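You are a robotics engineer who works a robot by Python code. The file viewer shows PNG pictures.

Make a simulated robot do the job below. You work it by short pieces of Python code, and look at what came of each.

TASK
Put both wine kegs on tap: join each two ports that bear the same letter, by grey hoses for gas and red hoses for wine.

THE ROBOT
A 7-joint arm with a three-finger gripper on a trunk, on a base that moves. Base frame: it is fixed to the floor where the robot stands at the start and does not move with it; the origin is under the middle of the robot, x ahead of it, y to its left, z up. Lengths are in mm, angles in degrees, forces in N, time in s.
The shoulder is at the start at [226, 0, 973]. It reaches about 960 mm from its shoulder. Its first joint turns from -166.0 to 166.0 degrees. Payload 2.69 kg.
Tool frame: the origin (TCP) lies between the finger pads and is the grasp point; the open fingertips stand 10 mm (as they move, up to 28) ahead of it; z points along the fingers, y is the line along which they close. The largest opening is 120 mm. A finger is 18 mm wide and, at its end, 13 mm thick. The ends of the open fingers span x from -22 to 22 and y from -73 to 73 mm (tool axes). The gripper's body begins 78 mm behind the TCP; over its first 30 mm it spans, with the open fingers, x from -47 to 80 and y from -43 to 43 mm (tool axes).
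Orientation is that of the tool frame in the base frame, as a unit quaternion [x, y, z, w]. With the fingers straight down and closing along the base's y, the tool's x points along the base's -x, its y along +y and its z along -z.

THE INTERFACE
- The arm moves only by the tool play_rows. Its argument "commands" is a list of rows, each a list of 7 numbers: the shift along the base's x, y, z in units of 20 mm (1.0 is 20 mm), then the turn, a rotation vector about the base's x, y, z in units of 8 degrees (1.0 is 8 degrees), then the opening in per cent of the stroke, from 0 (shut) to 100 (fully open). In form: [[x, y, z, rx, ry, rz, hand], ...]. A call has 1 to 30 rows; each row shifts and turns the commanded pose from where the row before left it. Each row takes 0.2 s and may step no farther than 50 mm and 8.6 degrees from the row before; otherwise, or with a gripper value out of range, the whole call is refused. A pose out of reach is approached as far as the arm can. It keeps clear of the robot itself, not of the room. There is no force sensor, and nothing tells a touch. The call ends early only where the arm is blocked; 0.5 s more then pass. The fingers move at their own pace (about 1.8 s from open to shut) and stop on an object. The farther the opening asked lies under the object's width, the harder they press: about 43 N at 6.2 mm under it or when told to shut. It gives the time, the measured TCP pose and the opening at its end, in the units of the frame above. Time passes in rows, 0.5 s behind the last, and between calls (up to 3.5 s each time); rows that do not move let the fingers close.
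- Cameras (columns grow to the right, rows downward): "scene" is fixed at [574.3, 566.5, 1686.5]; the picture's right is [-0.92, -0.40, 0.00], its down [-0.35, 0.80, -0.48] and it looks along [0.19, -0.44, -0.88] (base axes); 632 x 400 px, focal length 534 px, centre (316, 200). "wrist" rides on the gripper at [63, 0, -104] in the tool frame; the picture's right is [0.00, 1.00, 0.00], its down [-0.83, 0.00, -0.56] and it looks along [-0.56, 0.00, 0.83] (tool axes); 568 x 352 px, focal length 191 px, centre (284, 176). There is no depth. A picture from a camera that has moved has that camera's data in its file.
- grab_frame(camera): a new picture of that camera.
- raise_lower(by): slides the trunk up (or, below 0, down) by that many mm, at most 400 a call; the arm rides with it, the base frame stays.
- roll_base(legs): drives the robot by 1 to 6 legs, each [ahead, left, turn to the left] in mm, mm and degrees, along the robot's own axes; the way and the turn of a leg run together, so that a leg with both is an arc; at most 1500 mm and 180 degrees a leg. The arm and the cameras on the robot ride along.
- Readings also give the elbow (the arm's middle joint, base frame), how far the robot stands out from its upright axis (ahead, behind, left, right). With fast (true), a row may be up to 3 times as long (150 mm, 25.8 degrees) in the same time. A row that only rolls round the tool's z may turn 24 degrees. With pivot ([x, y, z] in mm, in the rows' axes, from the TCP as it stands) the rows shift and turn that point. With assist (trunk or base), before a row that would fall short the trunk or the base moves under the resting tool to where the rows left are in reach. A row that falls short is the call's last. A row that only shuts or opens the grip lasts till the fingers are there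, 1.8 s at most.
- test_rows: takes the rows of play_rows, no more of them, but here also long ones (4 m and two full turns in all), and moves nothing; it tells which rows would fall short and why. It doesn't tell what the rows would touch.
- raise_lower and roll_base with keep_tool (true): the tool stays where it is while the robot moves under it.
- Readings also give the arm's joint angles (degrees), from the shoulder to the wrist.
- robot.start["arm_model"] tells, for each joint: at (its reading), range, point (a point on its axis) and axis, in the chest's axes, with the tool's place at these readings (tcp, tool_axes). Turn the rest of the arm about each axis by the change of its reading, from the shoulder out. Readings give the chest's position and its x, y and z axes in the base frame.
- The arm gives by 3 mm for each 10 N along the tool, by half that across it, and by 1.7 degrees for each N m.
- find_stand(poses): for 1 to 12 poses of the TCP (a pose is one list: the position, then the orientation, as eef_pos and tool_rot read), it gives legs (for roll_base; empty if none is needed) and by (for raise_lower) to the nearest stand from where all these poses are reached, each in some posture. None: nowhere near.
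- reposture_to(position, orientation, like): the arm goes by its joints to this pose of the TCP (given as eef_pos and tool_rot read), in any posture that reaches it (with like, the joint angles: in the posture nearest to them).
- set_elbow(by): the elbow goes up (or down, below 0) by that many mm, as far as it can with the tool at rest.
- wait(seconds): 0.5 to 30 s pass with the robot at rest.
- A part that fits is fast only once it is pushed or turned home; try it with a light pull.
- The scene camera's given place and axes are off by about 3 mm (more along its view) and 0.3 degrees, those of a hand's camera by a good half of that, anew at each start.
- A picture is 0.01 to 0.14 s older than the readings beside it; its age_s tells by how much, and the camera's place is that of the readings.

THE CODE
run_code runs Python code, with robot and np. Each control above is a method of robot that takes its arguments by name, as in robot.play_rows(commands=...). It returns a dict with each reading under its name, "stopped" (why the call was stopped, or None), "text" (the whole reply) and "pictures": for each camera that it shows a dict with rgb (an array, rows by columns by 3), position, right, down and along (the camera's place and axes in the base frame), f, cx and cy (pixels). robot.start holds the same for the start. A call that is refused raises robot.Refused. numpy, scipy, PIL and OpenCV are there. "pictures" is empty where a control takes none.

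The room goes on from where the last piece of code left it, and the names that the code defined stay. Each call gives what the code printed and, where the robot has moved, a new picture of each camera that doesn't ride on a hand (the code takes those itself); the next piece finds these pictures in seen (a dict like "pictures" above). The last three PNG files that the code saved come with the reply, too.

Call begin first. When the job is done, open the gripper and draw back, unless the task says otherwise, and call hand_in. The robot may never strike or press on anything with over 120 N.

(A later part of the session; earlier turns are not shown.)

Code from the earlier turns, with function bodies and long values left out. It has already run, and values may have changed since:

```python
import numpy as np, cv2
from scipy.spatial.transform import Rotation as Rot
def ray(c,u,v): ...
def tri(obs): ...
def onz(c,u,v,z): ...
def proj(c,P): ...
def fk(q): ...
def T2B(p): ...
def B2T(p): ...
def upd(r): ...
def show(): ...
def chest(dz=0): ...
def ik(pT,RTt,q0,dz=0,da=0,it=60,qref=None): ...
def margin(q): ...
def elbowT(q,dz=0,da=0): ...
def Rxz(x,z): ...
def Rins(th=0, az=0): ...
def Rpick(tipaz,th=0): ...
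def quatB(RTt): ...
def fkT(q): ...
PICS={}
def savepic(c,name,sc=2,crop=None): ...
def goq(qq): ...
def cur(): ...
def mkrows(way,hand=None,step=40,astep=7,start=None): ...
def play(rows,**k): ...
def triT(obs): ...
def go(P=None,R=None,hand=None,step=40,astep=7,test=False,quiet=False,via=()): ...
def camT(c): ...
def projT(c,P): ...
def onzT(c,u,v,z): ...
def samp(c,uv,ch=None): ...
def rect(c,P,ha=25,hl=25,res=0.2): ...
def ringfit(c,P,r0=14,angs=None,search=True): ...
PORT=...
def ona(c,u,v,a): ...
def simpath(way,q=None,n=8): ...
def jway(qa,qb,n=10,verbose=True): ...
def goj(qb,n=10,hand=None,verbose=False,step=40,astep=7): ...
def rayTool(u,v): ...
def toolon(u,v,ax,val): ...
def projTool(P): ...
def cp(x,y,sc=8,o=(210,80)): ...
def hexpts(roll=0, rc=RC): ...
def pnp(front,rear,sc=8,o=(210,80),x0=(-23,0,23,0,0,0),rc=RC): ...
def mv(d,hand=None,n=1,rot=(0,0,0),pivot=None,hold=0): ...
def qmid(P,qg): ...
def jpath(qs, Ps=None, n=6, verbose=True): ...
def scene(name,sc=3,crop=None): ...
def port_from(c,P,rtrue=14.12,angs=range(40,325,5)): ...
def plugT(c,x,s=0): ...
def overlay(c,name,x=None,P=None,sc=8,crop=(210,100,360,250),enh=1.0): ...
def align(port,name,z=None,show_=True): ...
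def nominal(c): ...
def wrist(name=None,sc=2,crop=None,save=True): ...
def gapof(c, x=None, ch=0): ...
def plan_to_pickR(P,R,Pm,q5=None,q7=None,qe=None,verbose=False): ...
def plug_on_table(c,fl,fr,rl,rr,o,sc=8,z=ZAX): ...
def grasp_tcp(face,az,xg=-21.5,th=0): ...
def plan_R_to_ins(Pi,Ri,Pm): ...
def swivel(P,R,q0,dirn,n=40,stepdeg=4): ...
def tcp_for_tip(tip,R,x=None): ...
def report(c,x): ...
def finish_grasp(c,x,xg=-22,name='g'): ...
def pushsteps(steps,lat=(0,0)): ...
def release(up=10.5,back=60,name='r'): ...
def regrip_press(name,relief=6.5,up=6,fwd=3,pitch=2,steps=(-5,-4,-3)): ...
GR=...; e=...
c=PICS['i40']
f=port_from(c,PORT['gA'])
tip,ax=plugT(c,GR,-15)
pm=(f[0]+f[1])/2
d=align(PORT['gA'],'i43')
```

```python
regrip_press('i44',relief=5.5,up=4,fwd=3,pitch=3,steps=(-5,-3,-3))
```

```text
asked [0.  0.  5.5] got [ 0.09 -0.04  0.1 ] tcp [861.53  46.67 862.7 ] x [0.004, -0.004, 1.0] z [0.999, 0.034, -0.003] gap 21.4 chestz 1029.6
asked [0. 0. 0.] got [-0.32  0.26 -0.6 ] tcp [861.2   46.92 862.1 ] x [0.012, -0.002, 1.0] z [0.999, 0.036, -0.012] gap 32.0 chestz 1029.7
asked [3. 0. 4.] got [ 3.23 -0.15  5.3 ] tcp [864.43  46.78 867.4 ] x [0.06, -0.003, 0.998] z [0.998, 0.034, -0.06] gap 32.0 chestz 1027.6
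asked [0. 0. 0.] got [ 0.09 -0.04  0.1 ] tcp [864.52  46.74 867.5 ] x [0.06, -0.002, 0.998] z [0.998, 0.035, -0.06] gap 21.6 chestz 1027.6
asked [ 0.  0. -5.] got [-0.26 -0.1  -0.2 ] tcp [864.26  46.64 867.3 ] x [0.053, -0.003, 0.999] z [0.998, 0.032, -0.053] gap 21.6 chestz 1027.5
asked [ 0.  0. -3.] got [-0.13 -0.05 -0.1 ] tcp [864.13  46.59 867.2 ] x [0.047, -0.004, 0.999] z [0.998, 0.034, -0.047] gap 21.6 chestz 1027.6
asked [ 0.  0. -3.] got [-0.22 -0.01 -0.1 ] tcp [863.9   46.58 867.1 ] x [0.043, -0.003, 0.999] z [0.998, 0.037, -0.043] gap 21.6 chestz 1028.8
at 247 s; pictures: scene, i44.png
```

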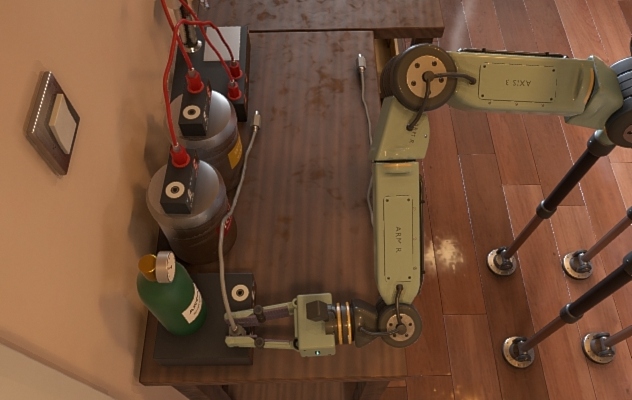

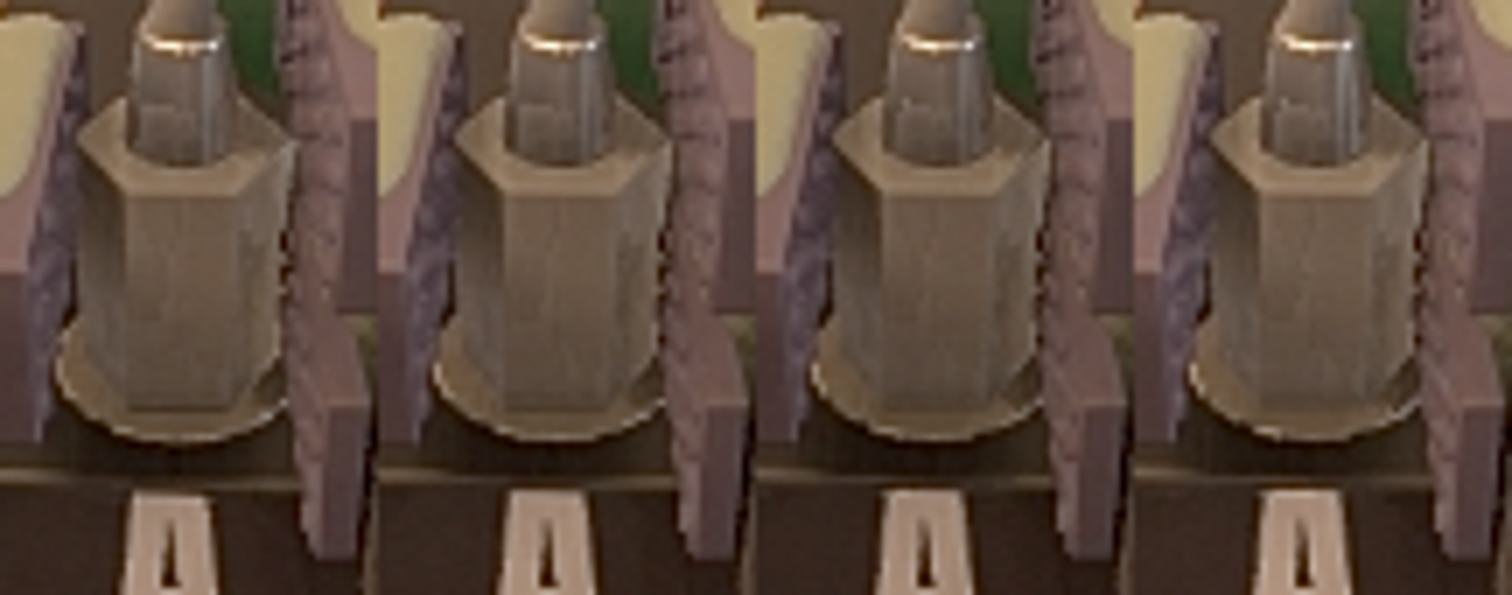

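```python
release(up=10.6,name='r5')
go((760,-330,930),Rins(10),step=30,via=[((770,40,930),Rins(8)),((750,-150,950),Rins(10))],test=True)
c=wrist('p25',3);s6=scene('s6',8,(200,70,320,250))
```

```text
asked [ 0.   0.  10.6] got [0.45 0.02 0.3 ] tcp [864.35  46.6  867.4 ] x [0.056, -0.001, 0.998] z [0.998, 0.032, -0.056] gap 21.6 chestz 1026.9
asked [0.  0.  1.8] got [ 0.31 -0.03  0.1 ] tcp [864.66  46.56 867.5 ] x [0.066, -0.003, 0.998] z [0.997, 0.035, -0.066] gap 21.6 chestz 1027.0
asked [ 0.  0. -2.] got [0. 0. 0.] tcp [864.66  46.56 867.5 ] x [0.063, -0.002, 0.998] z [0.997, 0.033, -0.063] gap 21.6 chestz 1027.3
asked [0. 0. 0.] got [ 0.47  0.55 -1.  ] tcp [865.14  47.12 866.5 ] x [0.063, -0.002, 0.998] z [0.997, 0.033, -0.063] gap 35.6 chestz 1027.2
asked [-60.   0.   2.] got [-61.42  -2.01   3.5 ] tcp [803.72  45.11 870.  ] x [0.063, -0.002, 0.998] z [0.997, 0.035, -0.063] gap 35.6 chestz 1026.6
t 255.5 tcpT [ 758.8  -328.18  929.8 ] x [0.177, -0.001, 0.984] z [0.984, 0.0, -0.177] gap 35.6 
 q [79.4, 108.5, -109.3, 142.1, -7.6, -58.1, -65.2] elbowT [ 334.69 -586.55 1132.  ] base [119.3, -222.6, 23.3] chestz 1027.8
at 255 s; pictures: scene, r5a.png, p25.png, s6.png
```

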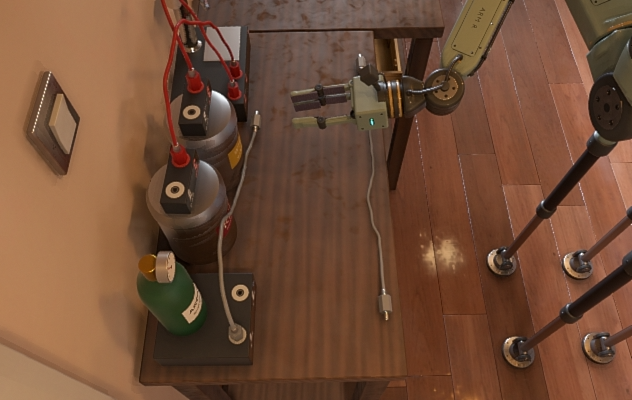

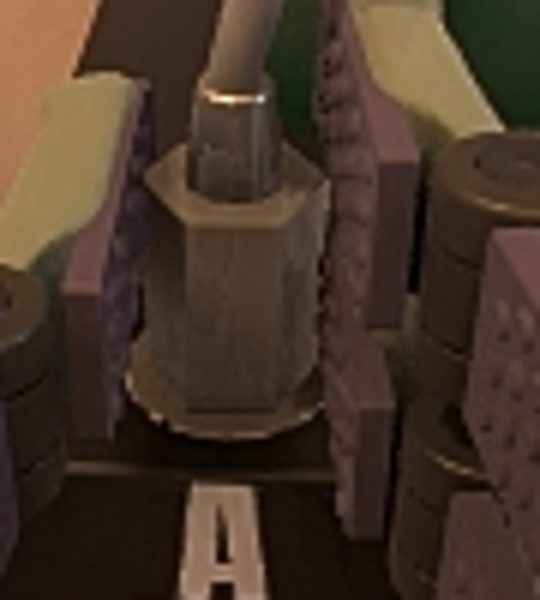

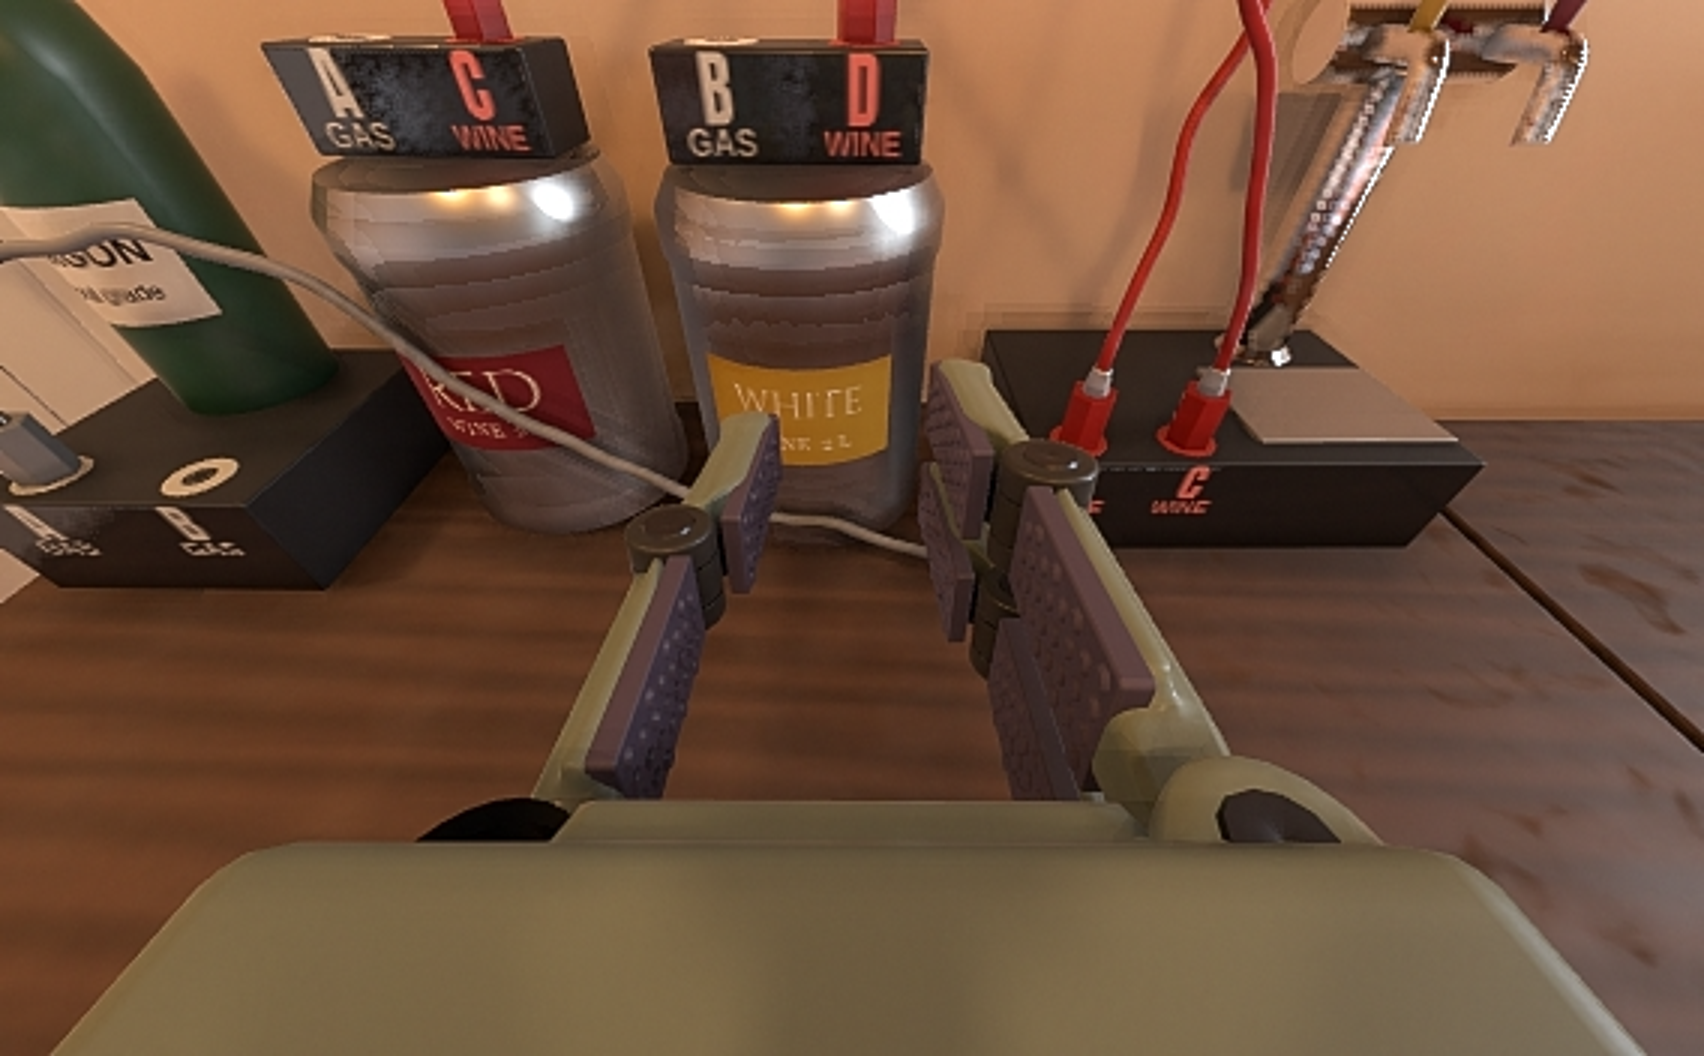

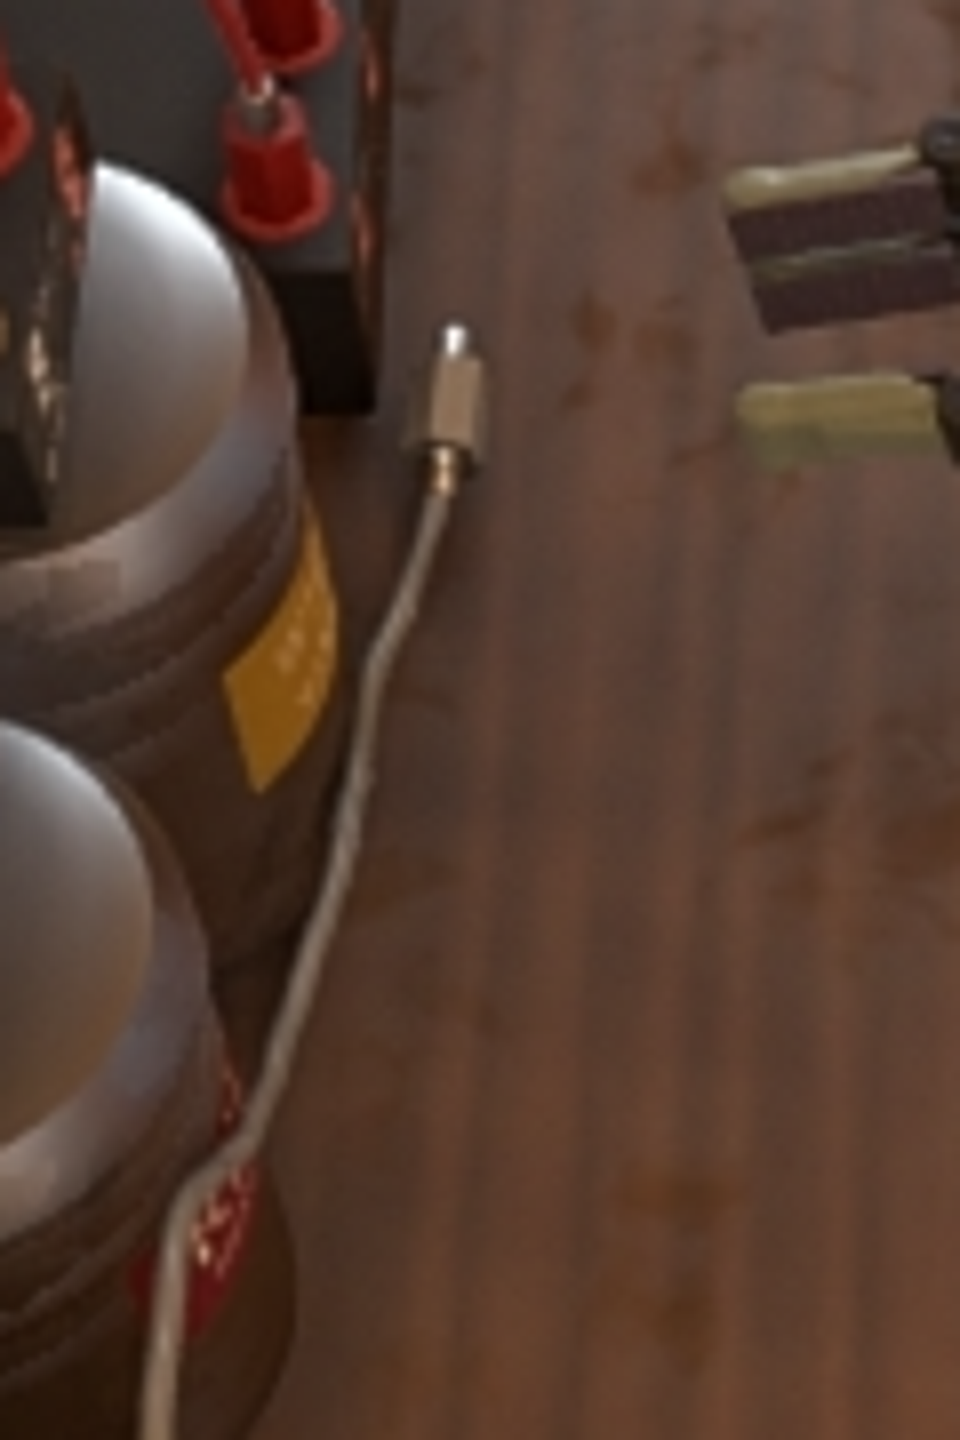

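```python
for n,uv in [('tip',(455,328)),('face',(455,360)),('rear',(447,447)),('fer',(440,495))]: print(n,onzT(s6,*cp(*uv,8,(200,70)),790))
go((785,-480,935),Rins(8),step=30,test=True)
w=plan_to_pickR((790,-420,875),Rpick(-95,0),(795,-465,945),q7=-60,verbose=True)
rows=mkrows(w,step=35,astep=8);t=robot.test_rows(commands=rows[:30])['text'];print(len(rows),t)
```

```text
tip [ 868.14 -434.11  790.  ]
face [ 867.78 -423.52  790.  ]
rear [ 868.88 -395.25  790.  ]
fer [ 870.15 -379.96  790.  ]
t 257.2 tcpT [ 787.04 -480.88  934.2 ] x [0.137, -0.001, 0.991] z [0.991, -0.0, -0.137] gap 35.6 
 q [94.4, 103.2, -107.7, 125.8, -22.3, -30.7, -59.5] elbowT [ 244.8  -606.06 1101.  ] base [119.3, -222.6, 23.3] chestz 1027.8
[  95.  104. -106.  124.  -22.  -23.  -60.] [ 789. -476.  936.] z [0.98, 0.07, -0.17] x [0.17, 0.02, 0.98] elb [ 238. -605. 1104.] wr [ 558. -493.  977.]
[  96.  104. -105.  122.  -22.  -15.  -60.] [ 791. -472.  939.] z [0.97, 0.15, -0.21] x [0.21, 0.05, 0.98] elb [ 236. -604. 1108.] wr [ 564. -507.  989.]
[  96.  105. -103.  119.  -22.   -8.  -60.] [ 793. -469.  942.] z [0.94, 0.22, -0.25] x [0.24, 0.07, 0.97] elb [ 237. -603. 1111.] wr [ 571. -520. 1001.]
[  95.  105. -102.  116.  -22.    0.  -60.] [ 795. -465.  945.] z [0.91, 0.29, -0.29] x [0.27, 0.1, 0.96] elb [ 240. -603. 1114.] wr [ 580. -533. 1014.]
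[  93.  106. -101.  112.  -28.   10.  -60.] [ 794. -459.  936.] z [0.85, 0.37, -0.39] x [0.3, 0.26, 0.92] elb [ 250. -601. 1122.] wr [ 595. -546. 1027.]
[  91.  108. -101.  108.  -34.   21.  -61.] [ 794. -454.  927.] z [0.76, 0.42, -0.5] x [0.32, 0.43, 0.85] elb [ 267. -598. 1131.] wr [ 615. -552. 1045.]
[  87.  109. -100.  104.  -40.   31.  -61.] [ 793. -448.  919.] z [0.65, 0.43, -0.62] x [0.32, 0.58, 0.75] elb [ 288. -593. 1139.] wr [ 640. -550. 1065.]
[ 83. 110. -99. 100. -46.  42. -61.] [ 793. -443.  910.] z [0.53, 0.41, -0.74] x [0.3, 0.72, 0.62] elb [ 314. -585. 1147.] wr [ 668. -539. 1085.]
[ 77. 111. -99.  96. -52.  52. -61.] [ 792. -437.  901.] z [0.4, 0.35, -0.85] x [0.27, 0.84, 0.47] elb [ 344. -576. 1152.] wr [ 698. -519. 1101.]
[ 72. 111. -98.  93. -58.  62. -62.] [ 791. -431.  892.] z [0.26, 0.25, -0.93] x [0.21, 0.93, 0.31] elb [ 377. -563. 1154.] wr [ 729. -491. 1112.]
[ 65. 111. -99.  89. -64.  73. -62.] [ 791. -426.  884.] z [0.13, 0.13, -0.98] x [0.15, 0.98, 0.15] elb [ 412. -547. 1150.] wr [ 760. -457. 1115.]
[ 58. 109. -99.  85. -70.  83. -62.] [ 790. -420.  875.] z [-0.0, -0.0, -1.0] x [0.09, 1.0, 0.0] elb [ 446. -528. 1141.] wr [ 790. -420. 1110.]
20 every row is in reach
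at 257 s; pictures: scene
```

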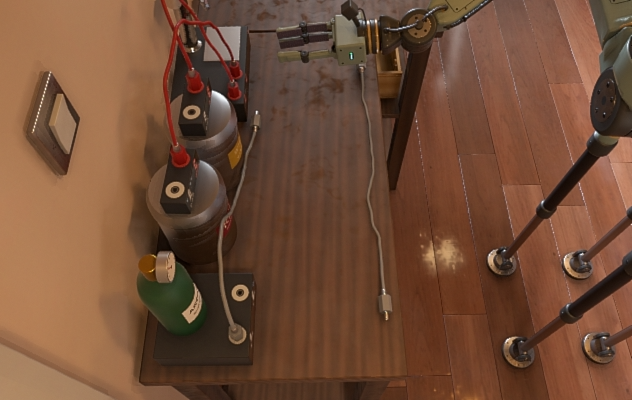

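```python
play(rows);show();c=wrist('p26',3)
```

```text
t 262.3 tcpT [ 790.11 -418.92  874.3 ] x [0.088, 0.996, 0.002] z [-0.001, 0.002, -1.0] gap 35.6 
 q [57.9, 111.0, -101.2, 84.9, -67.8, 81.4, -62.8] elbowT [ 447.86 -524.67 1149.2 ] base [119.3, -222.6, 23.3] chestz 1027.4
at 262 s; pictures: scene, p26.png
```

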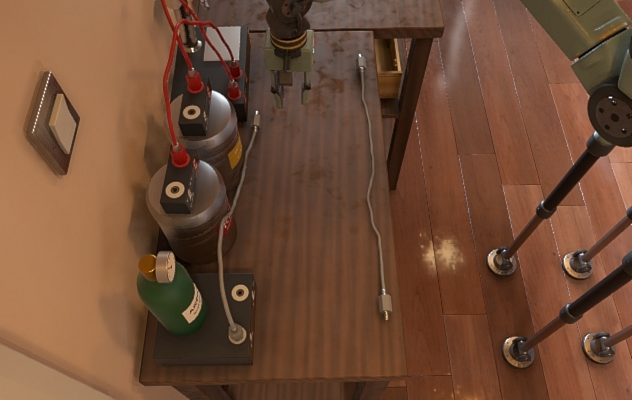

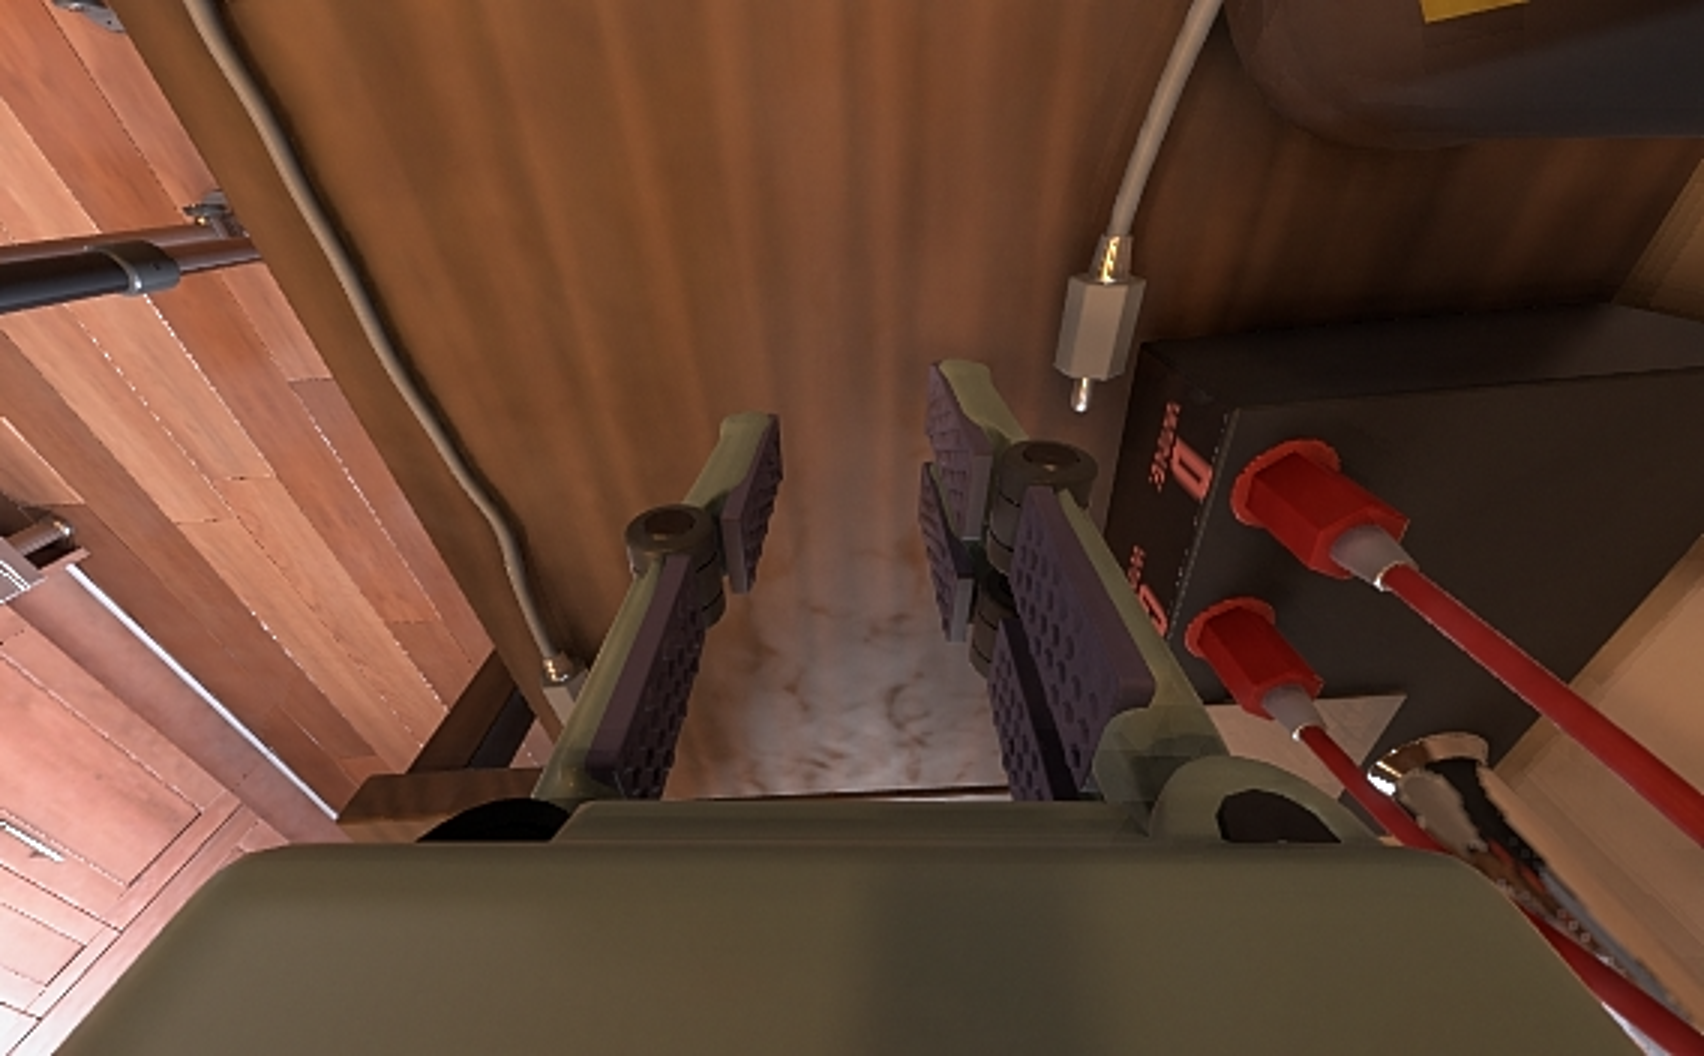

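```python
c=PICS['p26']
for n,uv,z in [('rearL',(1069,277),789.5),('rearR',(1145,281),789.5),('frontL',(1055,367),789.5),('frontR',(1122,372),789.5),('tip',(1079,411),789.5),('fer',(1116,236),789.5),('boxfoot',(1141,343),779.5),('boxtop',(1228,408),838),('hose1',(1150,130),786),('hose2',(1205,10),790)]:
    print(n,onzT(c,uv[0]/3,uv[1]/3,z))
for uv in [(1228,20),(1240,65),(1280,115),(1340,145),(1420,150)]:
    p_=onzT(c,uv[0]/3,uv[1]/3,783);print(p_,np.linalg.norm(p_[:2]-[951.5,-305]))
o,d=ray(c,1700/3,135/3);o=B2T(o);d=B2T(d);n_=np.array([-d[1],d[0]])/np.linalg.norm(d[:2]);print('keg radius by silhouette',abs((np.array([951.5,-305])-o[:2])@n_))
def Rlean(az,lean): return Rot.from_rotvec(np.radians(-lean)*np.array([0,1,0.])).as_matrix()@Rpick(az,0)
for lean in (10,14,18):
    R=Rlean(-88,lean);Pp=np.array([869,-394,789.5]);
    tips=np.array([[x_,y_,29] for x_ in(-22,22) for y_ in(-27,-14,14,27)])@R.T
    P=Pp-R@[0,0,22];P[2]=780.5-tips[:,2].min()
    palm=np.array([[x_,43,z_] for x_ in(-47,0,47) for z_ in(-78,-135)]+[[80,20,-78],[80,20,-120]])@R.T+P
    print(lean,'z',np.round(R[:,2],2),'tcp',P,'tip heights',np.round(tips[:4,2]+P[2]-779.5,1),'keg dist',np.round(np.linalg.norm(palm[:,:2]-[951.5,-305],axis=1)),'max a',palm[:,0].max())
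```

```text
rearL [ 858.97 -395.45  789.5 ]
rearR [ 882.43 -398.66  789.5 ]
frontL [ 857.73 -423.43  789.5 ]
frontR [ 880.33 -427.11  789.5 ]
tip [ 867.78 -439.92  789.5 ]
fer [ 871.45 -385.22  789.5 ]
boxfoot [ 889.55 -421.09  779.5 ]
boxtop [ 887.56 -420.98  838.  ]
hose1 [ 877.79 -359.84  786.  ]
hose2 [ 884.72 -336.13  790.  ]
[ 894.42 -337.88  783.  ] 65.87161597937906
[ 900.1  -347.47  783.  ] 66.67065063679095
[ 914.25 -359.56  783.  ] 66.06873228886309
[ 933.44 -368.18  783.  ] 65.71187368280263
[ 956.58 -371.4   783.  ] 66.59657135469705
keg radius by silhouette 63.13332055627367
10 z [ 0.17  0.   -0.98] tcp [ 865.18 -394.    813.88] tip heights [ 1.3  3.5  8.4 10.6] keg dist [146. 150. 105. 110.  72.  80.  83.  91.] max a 895.5714759886833
14 z [ 0.24  0.   -0.97] tcp [ 863.68 -394.    815.35] tip heights [ 1.4  4.5 11.3 14.4] keg dist [149. 155. 109. 118.  78.  90.  90. 101.] max a 888.096663445966
18 z [ 0.31  0.   -0.95] tcp [ 862.2  -394.    816.66] tip heights [ 1.5  5.5 14.1 18.2] keg dist [152. 161. 114. 126.  84. 100.  97. 110.] max a 880.5288138785298
at 262 s; pictures: none, as the robot has not moved
```

```python
R=Rlean(-89,11);PD=np.array([866,-392,813.5])
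go(PD+[-25,0,30],R,hand=26,step=20,test=True)
go(PD+[0,0,27],R,step=8)
c=wrist('p27',3)
```

```text
t 263.7 tcpT [ 841.26 -391.61  841.5 ] x [-0.019, 1.0, -0.002] z [0.194, 0.002, -0.981] gap 30.7 
 q [55.4, 107.4, -102.3, 86.4, -76.7, 69.3, -63.1] elbowT [ 462.64 -522.59 1129.  ] base [119.3, -222.6, 23.3] chestz 1027.4
t 265.0 tcpT [ 866.04 -392.42  842.  ] x [-0.016, 1.0, -0.006] z [0.192, -0.002, -0.981] gap 30.7 
 q [51.5, 106.2, -102.8, 80.0, -76.6, 70.7, -65.6] elbowT [ 483.69 -505.46 1121.9 ] base [119.3, -222.6, 23.3] chestz 1027.4
at 265 s; pictures: scene, p27.png
```

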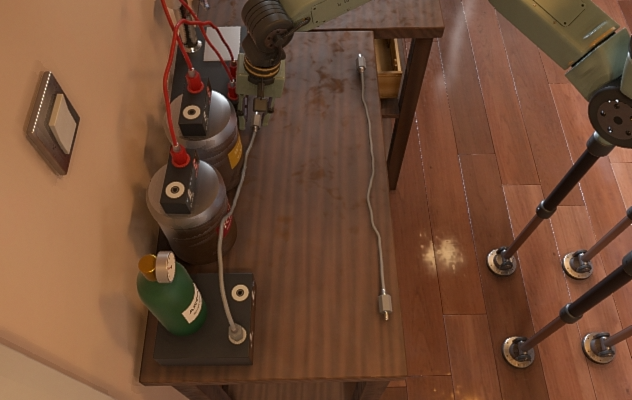

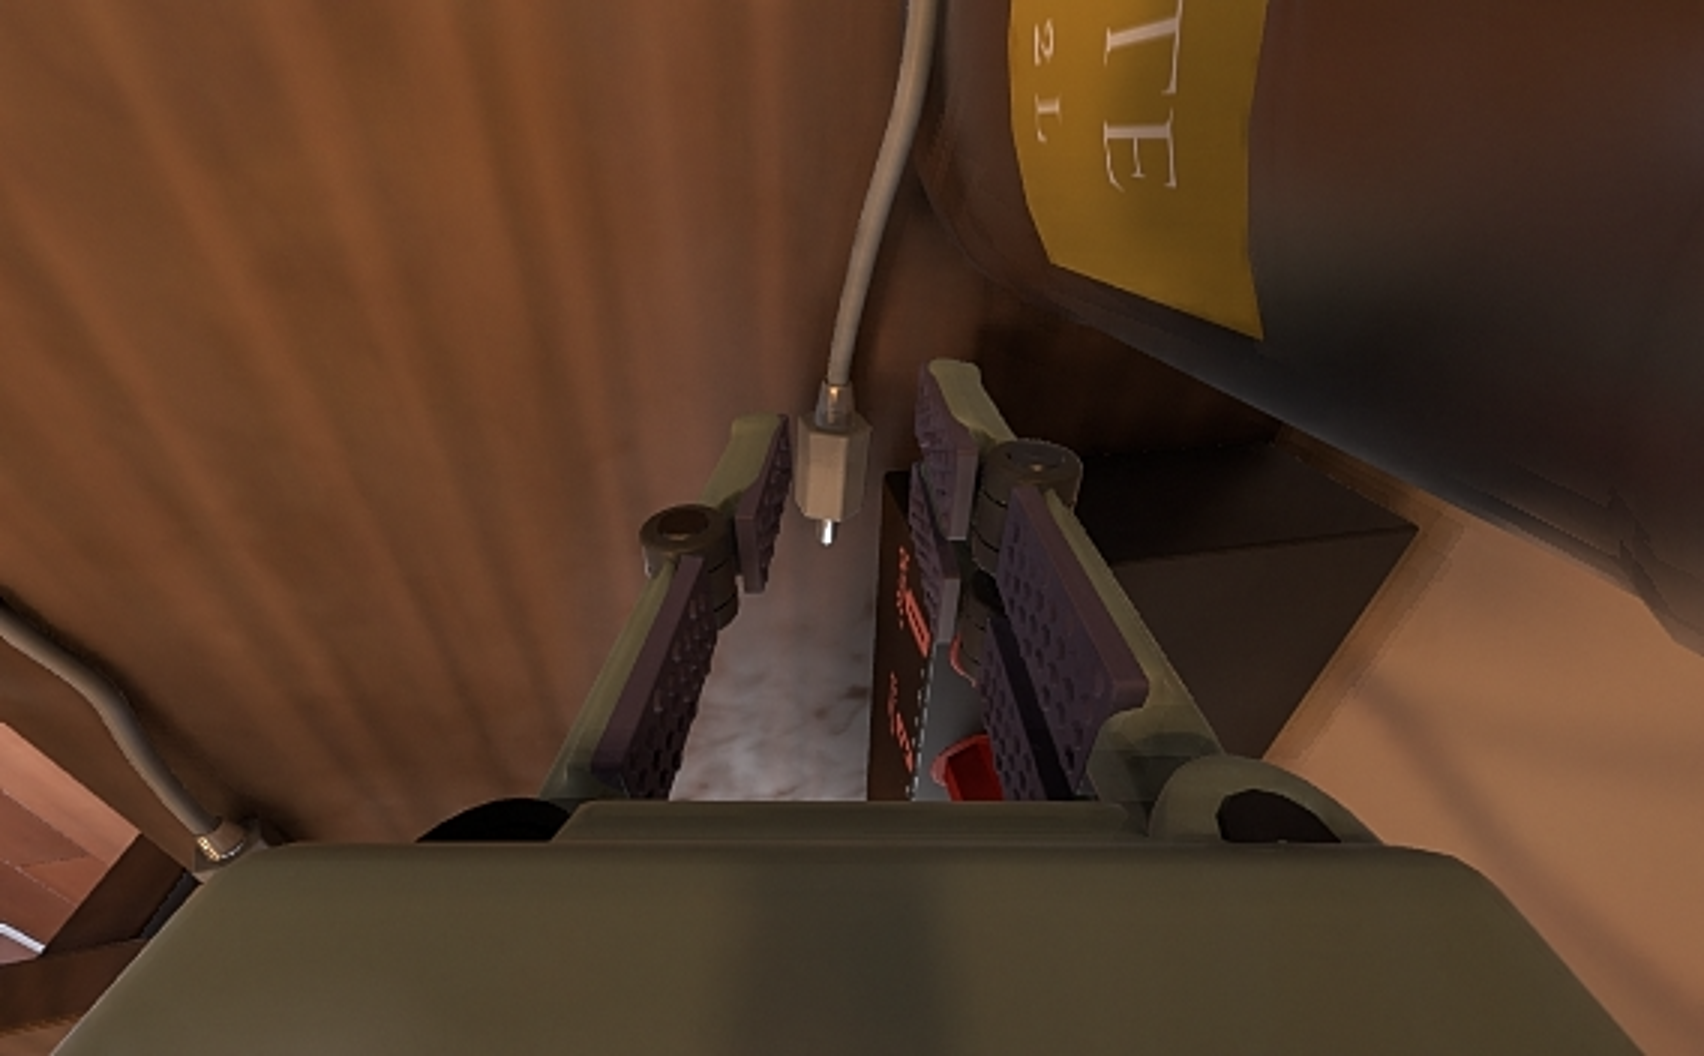

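```python
for n,uv in [('rearL',(797,420)),('rearR',(872,428)),('frontL',(793,496)),('frontR',(862,503))]: print(n,onzT(c,uv[0]/3,uv[1]/3,789.5))
mv((-0.5,0,-14),n=3,hold=1)
mv((0,0,-14),n=4,hold=2)
c=wrist('p28',8,(210,80,360,230))
```

```text
rearL [ 860.21 -395.79  789.5 ]
rearR [ 882.55 -399.82  789.5 ]
frontL [ 858.02 -421.06  789.5 ]
frontR [ 880.2  -425.86  789.5 ]
asked [ -0.5   0.  -14. ] got [ -1.44   0.21 -13.4 ] tcp [ 864.6 -392.2  828.6] x [-0.016, 1.0, -0.005] z [0.194, -0.001, -0.981] gap 30.7 chestz 1027.4
asked [  0.   0. -14.] got [  0.94   0.12 -13.  ] tcp [ 865.54 -392.08  815.6 ] x [-0.016, 1.0, -0.005] z [0.194, -0.001, -0.981] gap 30.7 chestz 1027.4
at 268 s; pictures: scene, p28.png
```

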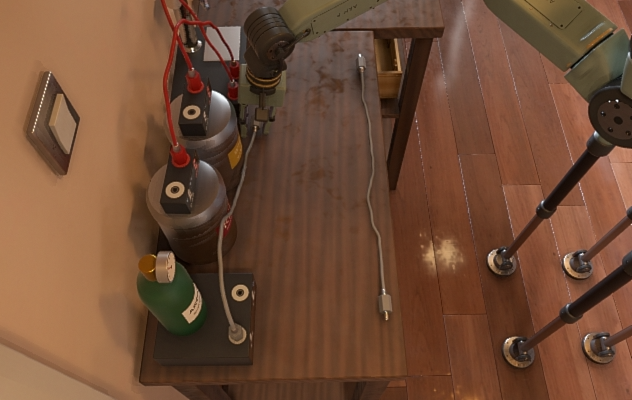

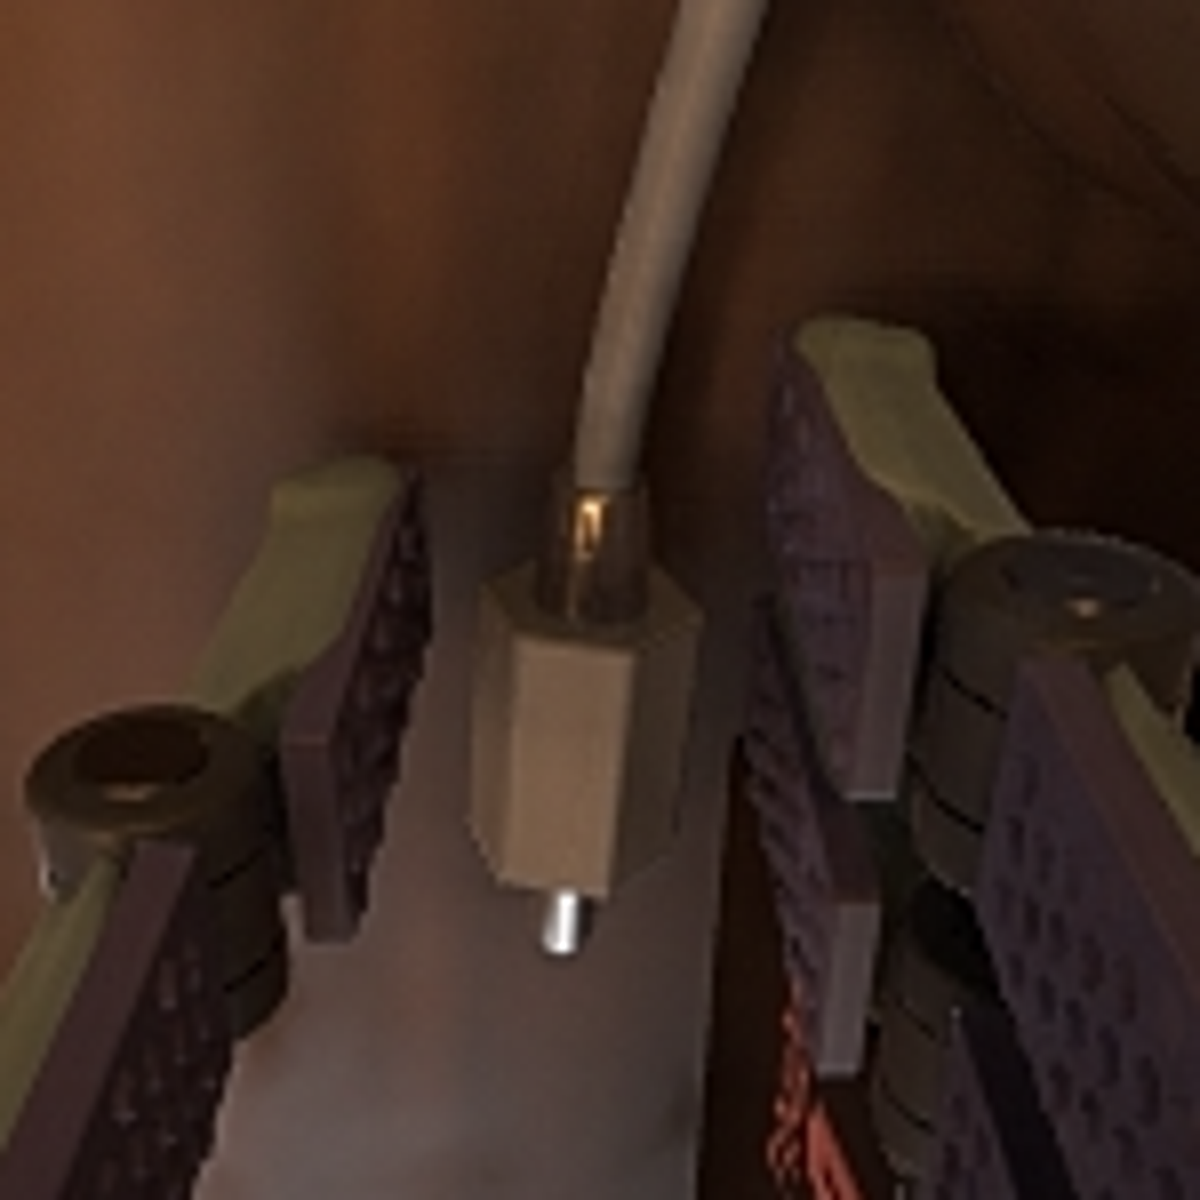

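```python
mv((0,0,-2.5),hand=20,n=2,hold=3)
mv((-18,0,-1.5),rot=(0,5,0),n=5,hold=2)
c=wrist('p29',8,(210,80,360,230))
```

```text
asked [ 0.   0.  -2.5] got [ 0.44 -0.97 -1.8 ] tcp [ 865.98 -393.04  813.8 ] x [-0.016, 1.0, -0.005] z [0.194, -0.001, -0.981] gap 23.7 chestz 1027.4
asked [-18.    0.   -1.5] got [-18.19   0.57  -4.1 ] tcp [ 847.79 -392.48  809.7 ] x [-0.017, 1.0, -0.003] z [0.108, -0.001, -0.994] gap 23.7 chestz 1027.4
at 271 s; pictures: scene, p29.png
```

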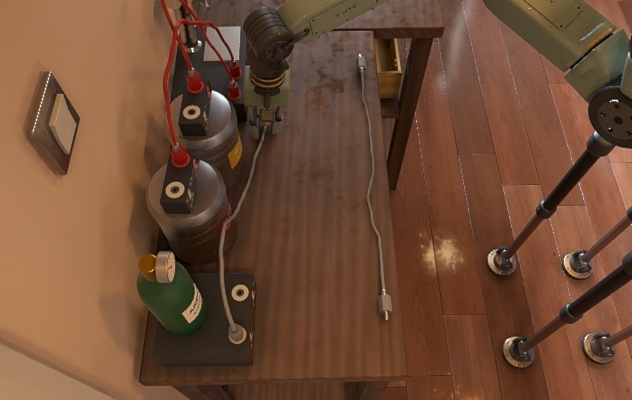

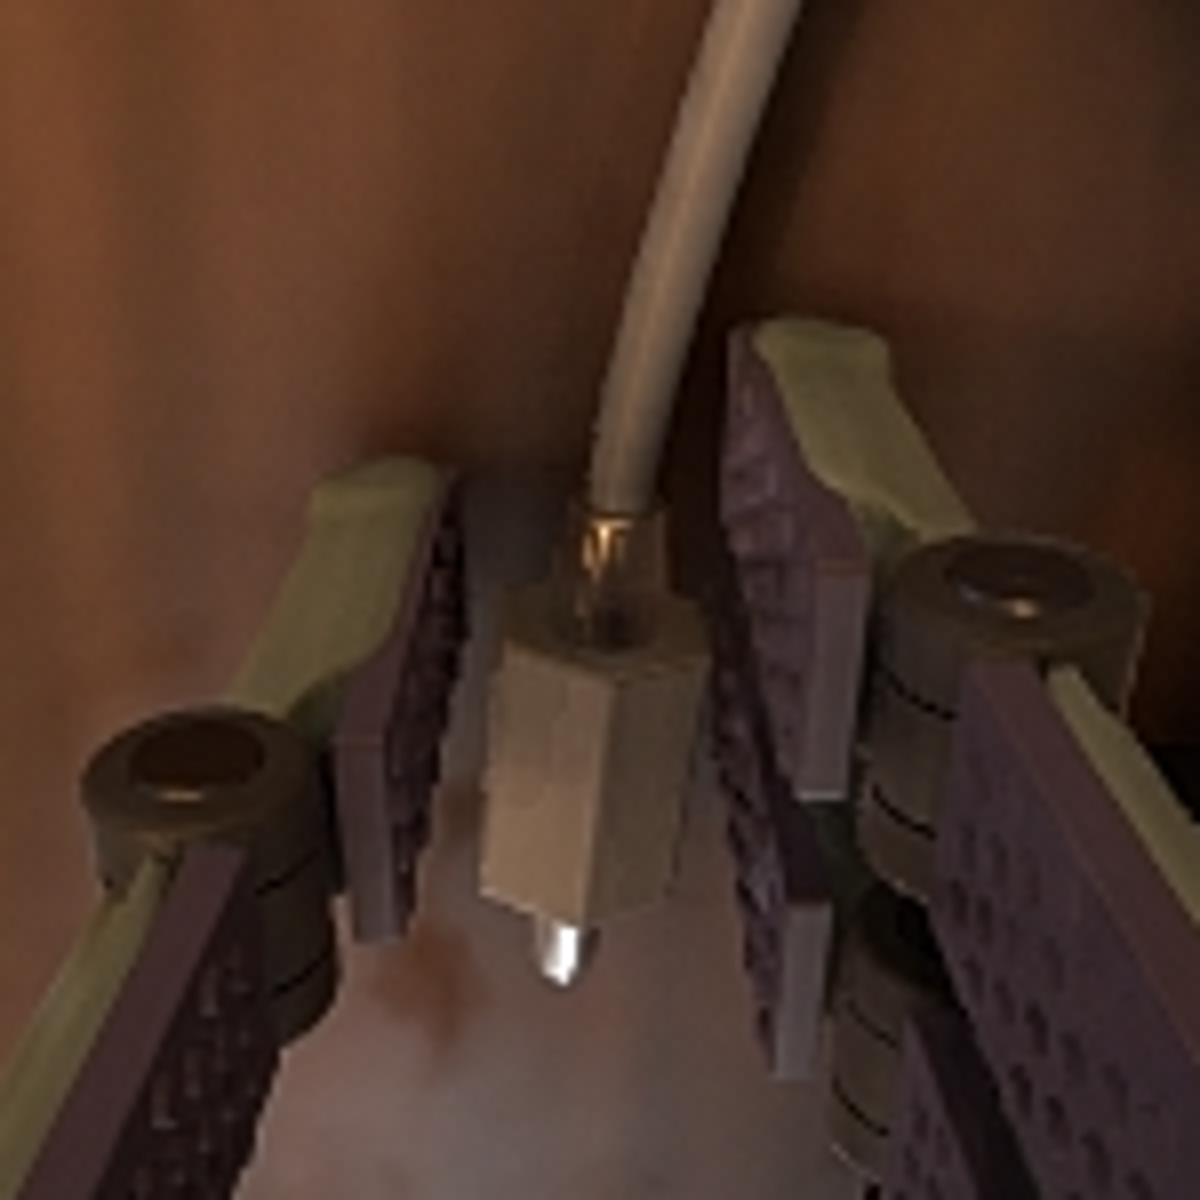

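```python
mv((-15,-4,-1.2),rot=(0,3,-3),n=4,hold=0)
mv((-30,-3,-1.0),rot=(0,3.1,-7),n=7,hold=2)
mv((0,0,0),hand=25,hold=2)
c=wrist('p30',8,(210,80,360,230));show()
```

```text
asked [-15.   -4.   -1.2] got [-16.3   -4.47   1.7 ] tcp [ 831.49 -396.94  811.4 ] x [0.037, 0.999, -0.003] z [0.05, -0.004, -0.999] gap 23.7 chestz 1027.4
asked [-30.  -3.  -1.] got [-29.91  -2.03  -2.6 ] tcp [ 801.58 -398.97  808.8 ] x [0.154, 0.988, -0.01] z [-0.001, -0.01, -1.0] gap 23.7 chestz 1027.4
asked [0. 0. 0.] got [0. 0. 0.] tcp [ 801.58 -398.97  808.8 ] x [0.154, 0.988, -0.01] z [-0.001, -0.01, -1.0] gap 29.5 chestz 1027.4
t 274.7 tcpT [ 801.58 -398.97  808.8 ] x [0.154, 0.988, -0.01] z [-0.001, -0.01, -1.0] gap 29.5 
 q [54.1, 106.1, -105.7, 84.8, -72.4, 76.7, -55.6] elbowT [ 470.15 -517.88 1117.8 ] base [119.3, -222.6, 23.3] chestz 1027.4
at 275 s; pictures: scene, p30.png
```

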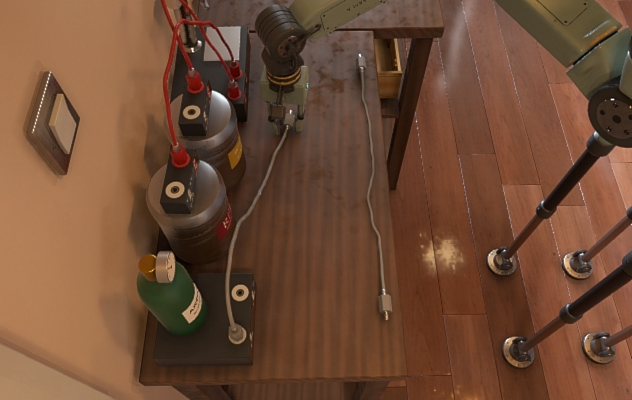

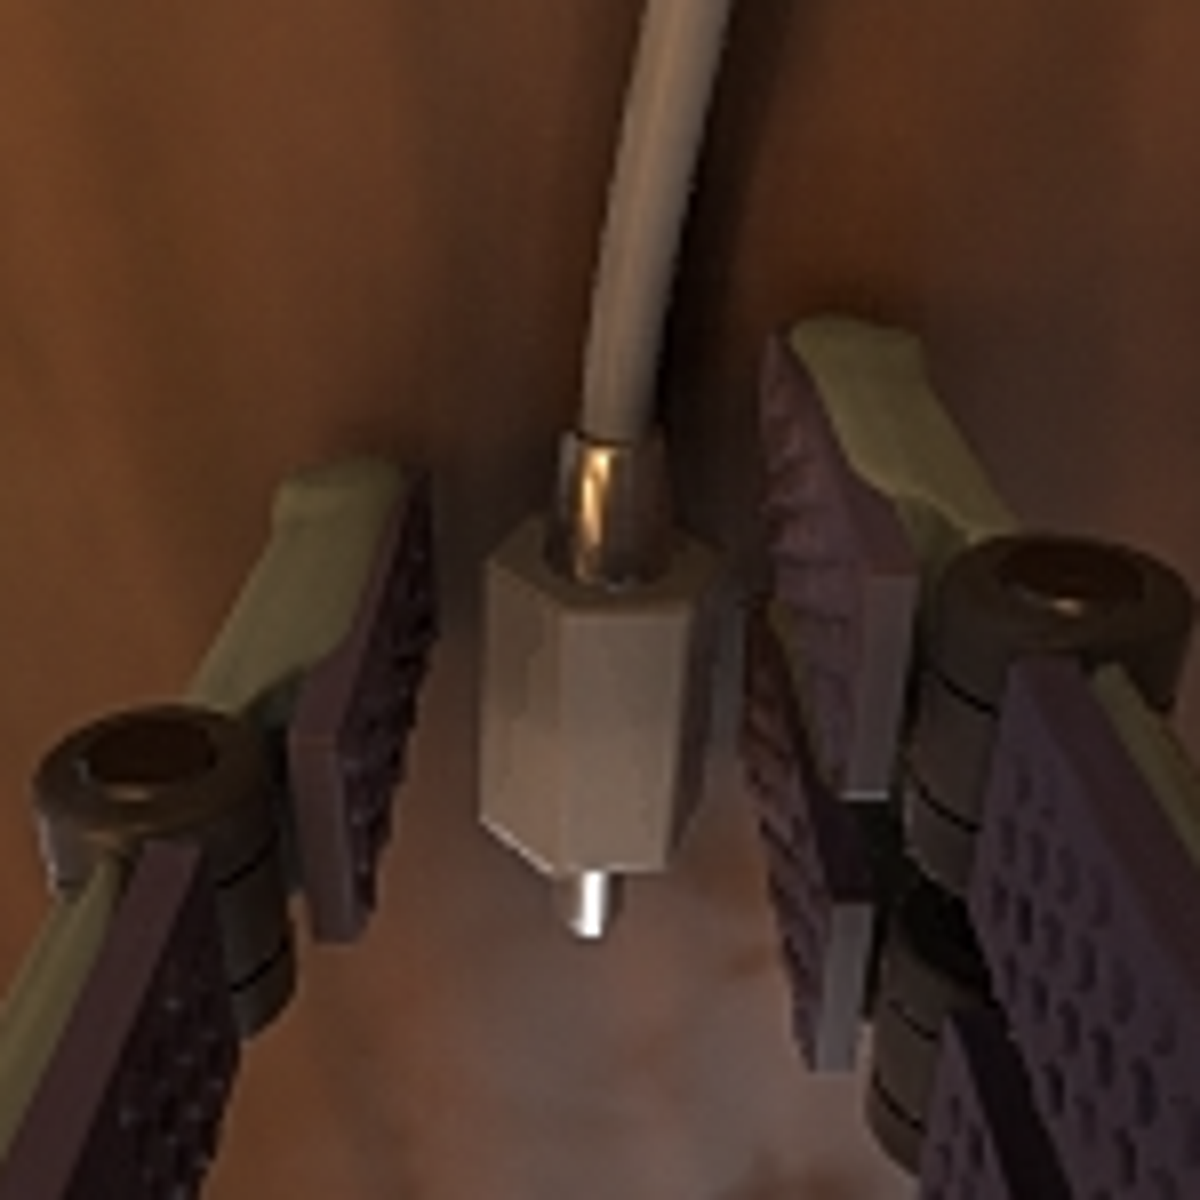

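```python
x,e=pnp({0:(479,820),1:(556,874),2:(665,868),3:(700,805)},{0:(486,557),1:(561,614),2:(688,611),3:(722,553)},x0=(-25,0,20,10,0,0));print(x,e);report(c,x)
mv((0,0,1.5),rot=(0,0,-2.5),n=1,hold=1)
c=wrist('t',save=False)
mv(c['R']@np.array([x[0]+23.5,0.6,0]),n=1,hold=1)
mv((0,0,-4.5),n=2,hold=1)
mv((0,0,0),hand=0,hold=2);mv((0,0,25),n=5,hold=2)
c=wrist('p31',8,(210,80,360,230))
```

```text
[-25.67  -0.04  20.46   9.81   0.54   2.6 ] 0.3452824258621366
face [ 797.55 -424.53  788.6 ] tip az -101.5 rear-up pitch -0.3 roll 9.8
asked [0.  0.  1.5] got [ 1.35 -1.38  1.7 ] tcp [ 802.93 -400.35  810.5 ] x [0.199, 0.98, -0.01] z [-0.002, -0.01, -1.0] gap 29.5 chestz 1027.4
asked [ 0.16 -2.25  0.02] got [-0.76 -1.19 -0.2 ] tcp [ 802.17 -401.54  810.3 ] x [0.199, 0.98, -0.01] z [-0.002, -0.01, -1.0] gap 29.5 chestz 1027.4
asked [ 0.   0.  -4.5] got [ 0.91 -1.62 -2.  ] tcp [ 803.08 -403.16  808.3 ] x [0.199, 0.98, -0.006] z [0.001, -0.006, -1.0] gap 29.5 chestz 1027.6
asked [0. 0. 0.] got [-0.18  0.08 -0.4 ] tcp [ 802.9  -403.08  807.9 ] x [0.199, 0.98, -0.003] z [0.002, -0.004, -1.0] gap 21.4 chestz 1027.4
asked [ 0.  0. 25.] got [-0.98  0.99 22.7 ] tcp [ 801.92 -402.09  830.6 ] x [0.199, 0.98, -0.004] z [0.0, -0.004, -1.0] gap 21.4 chestz 1027.4
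at 279 s; pictures: scene, p31.png
```

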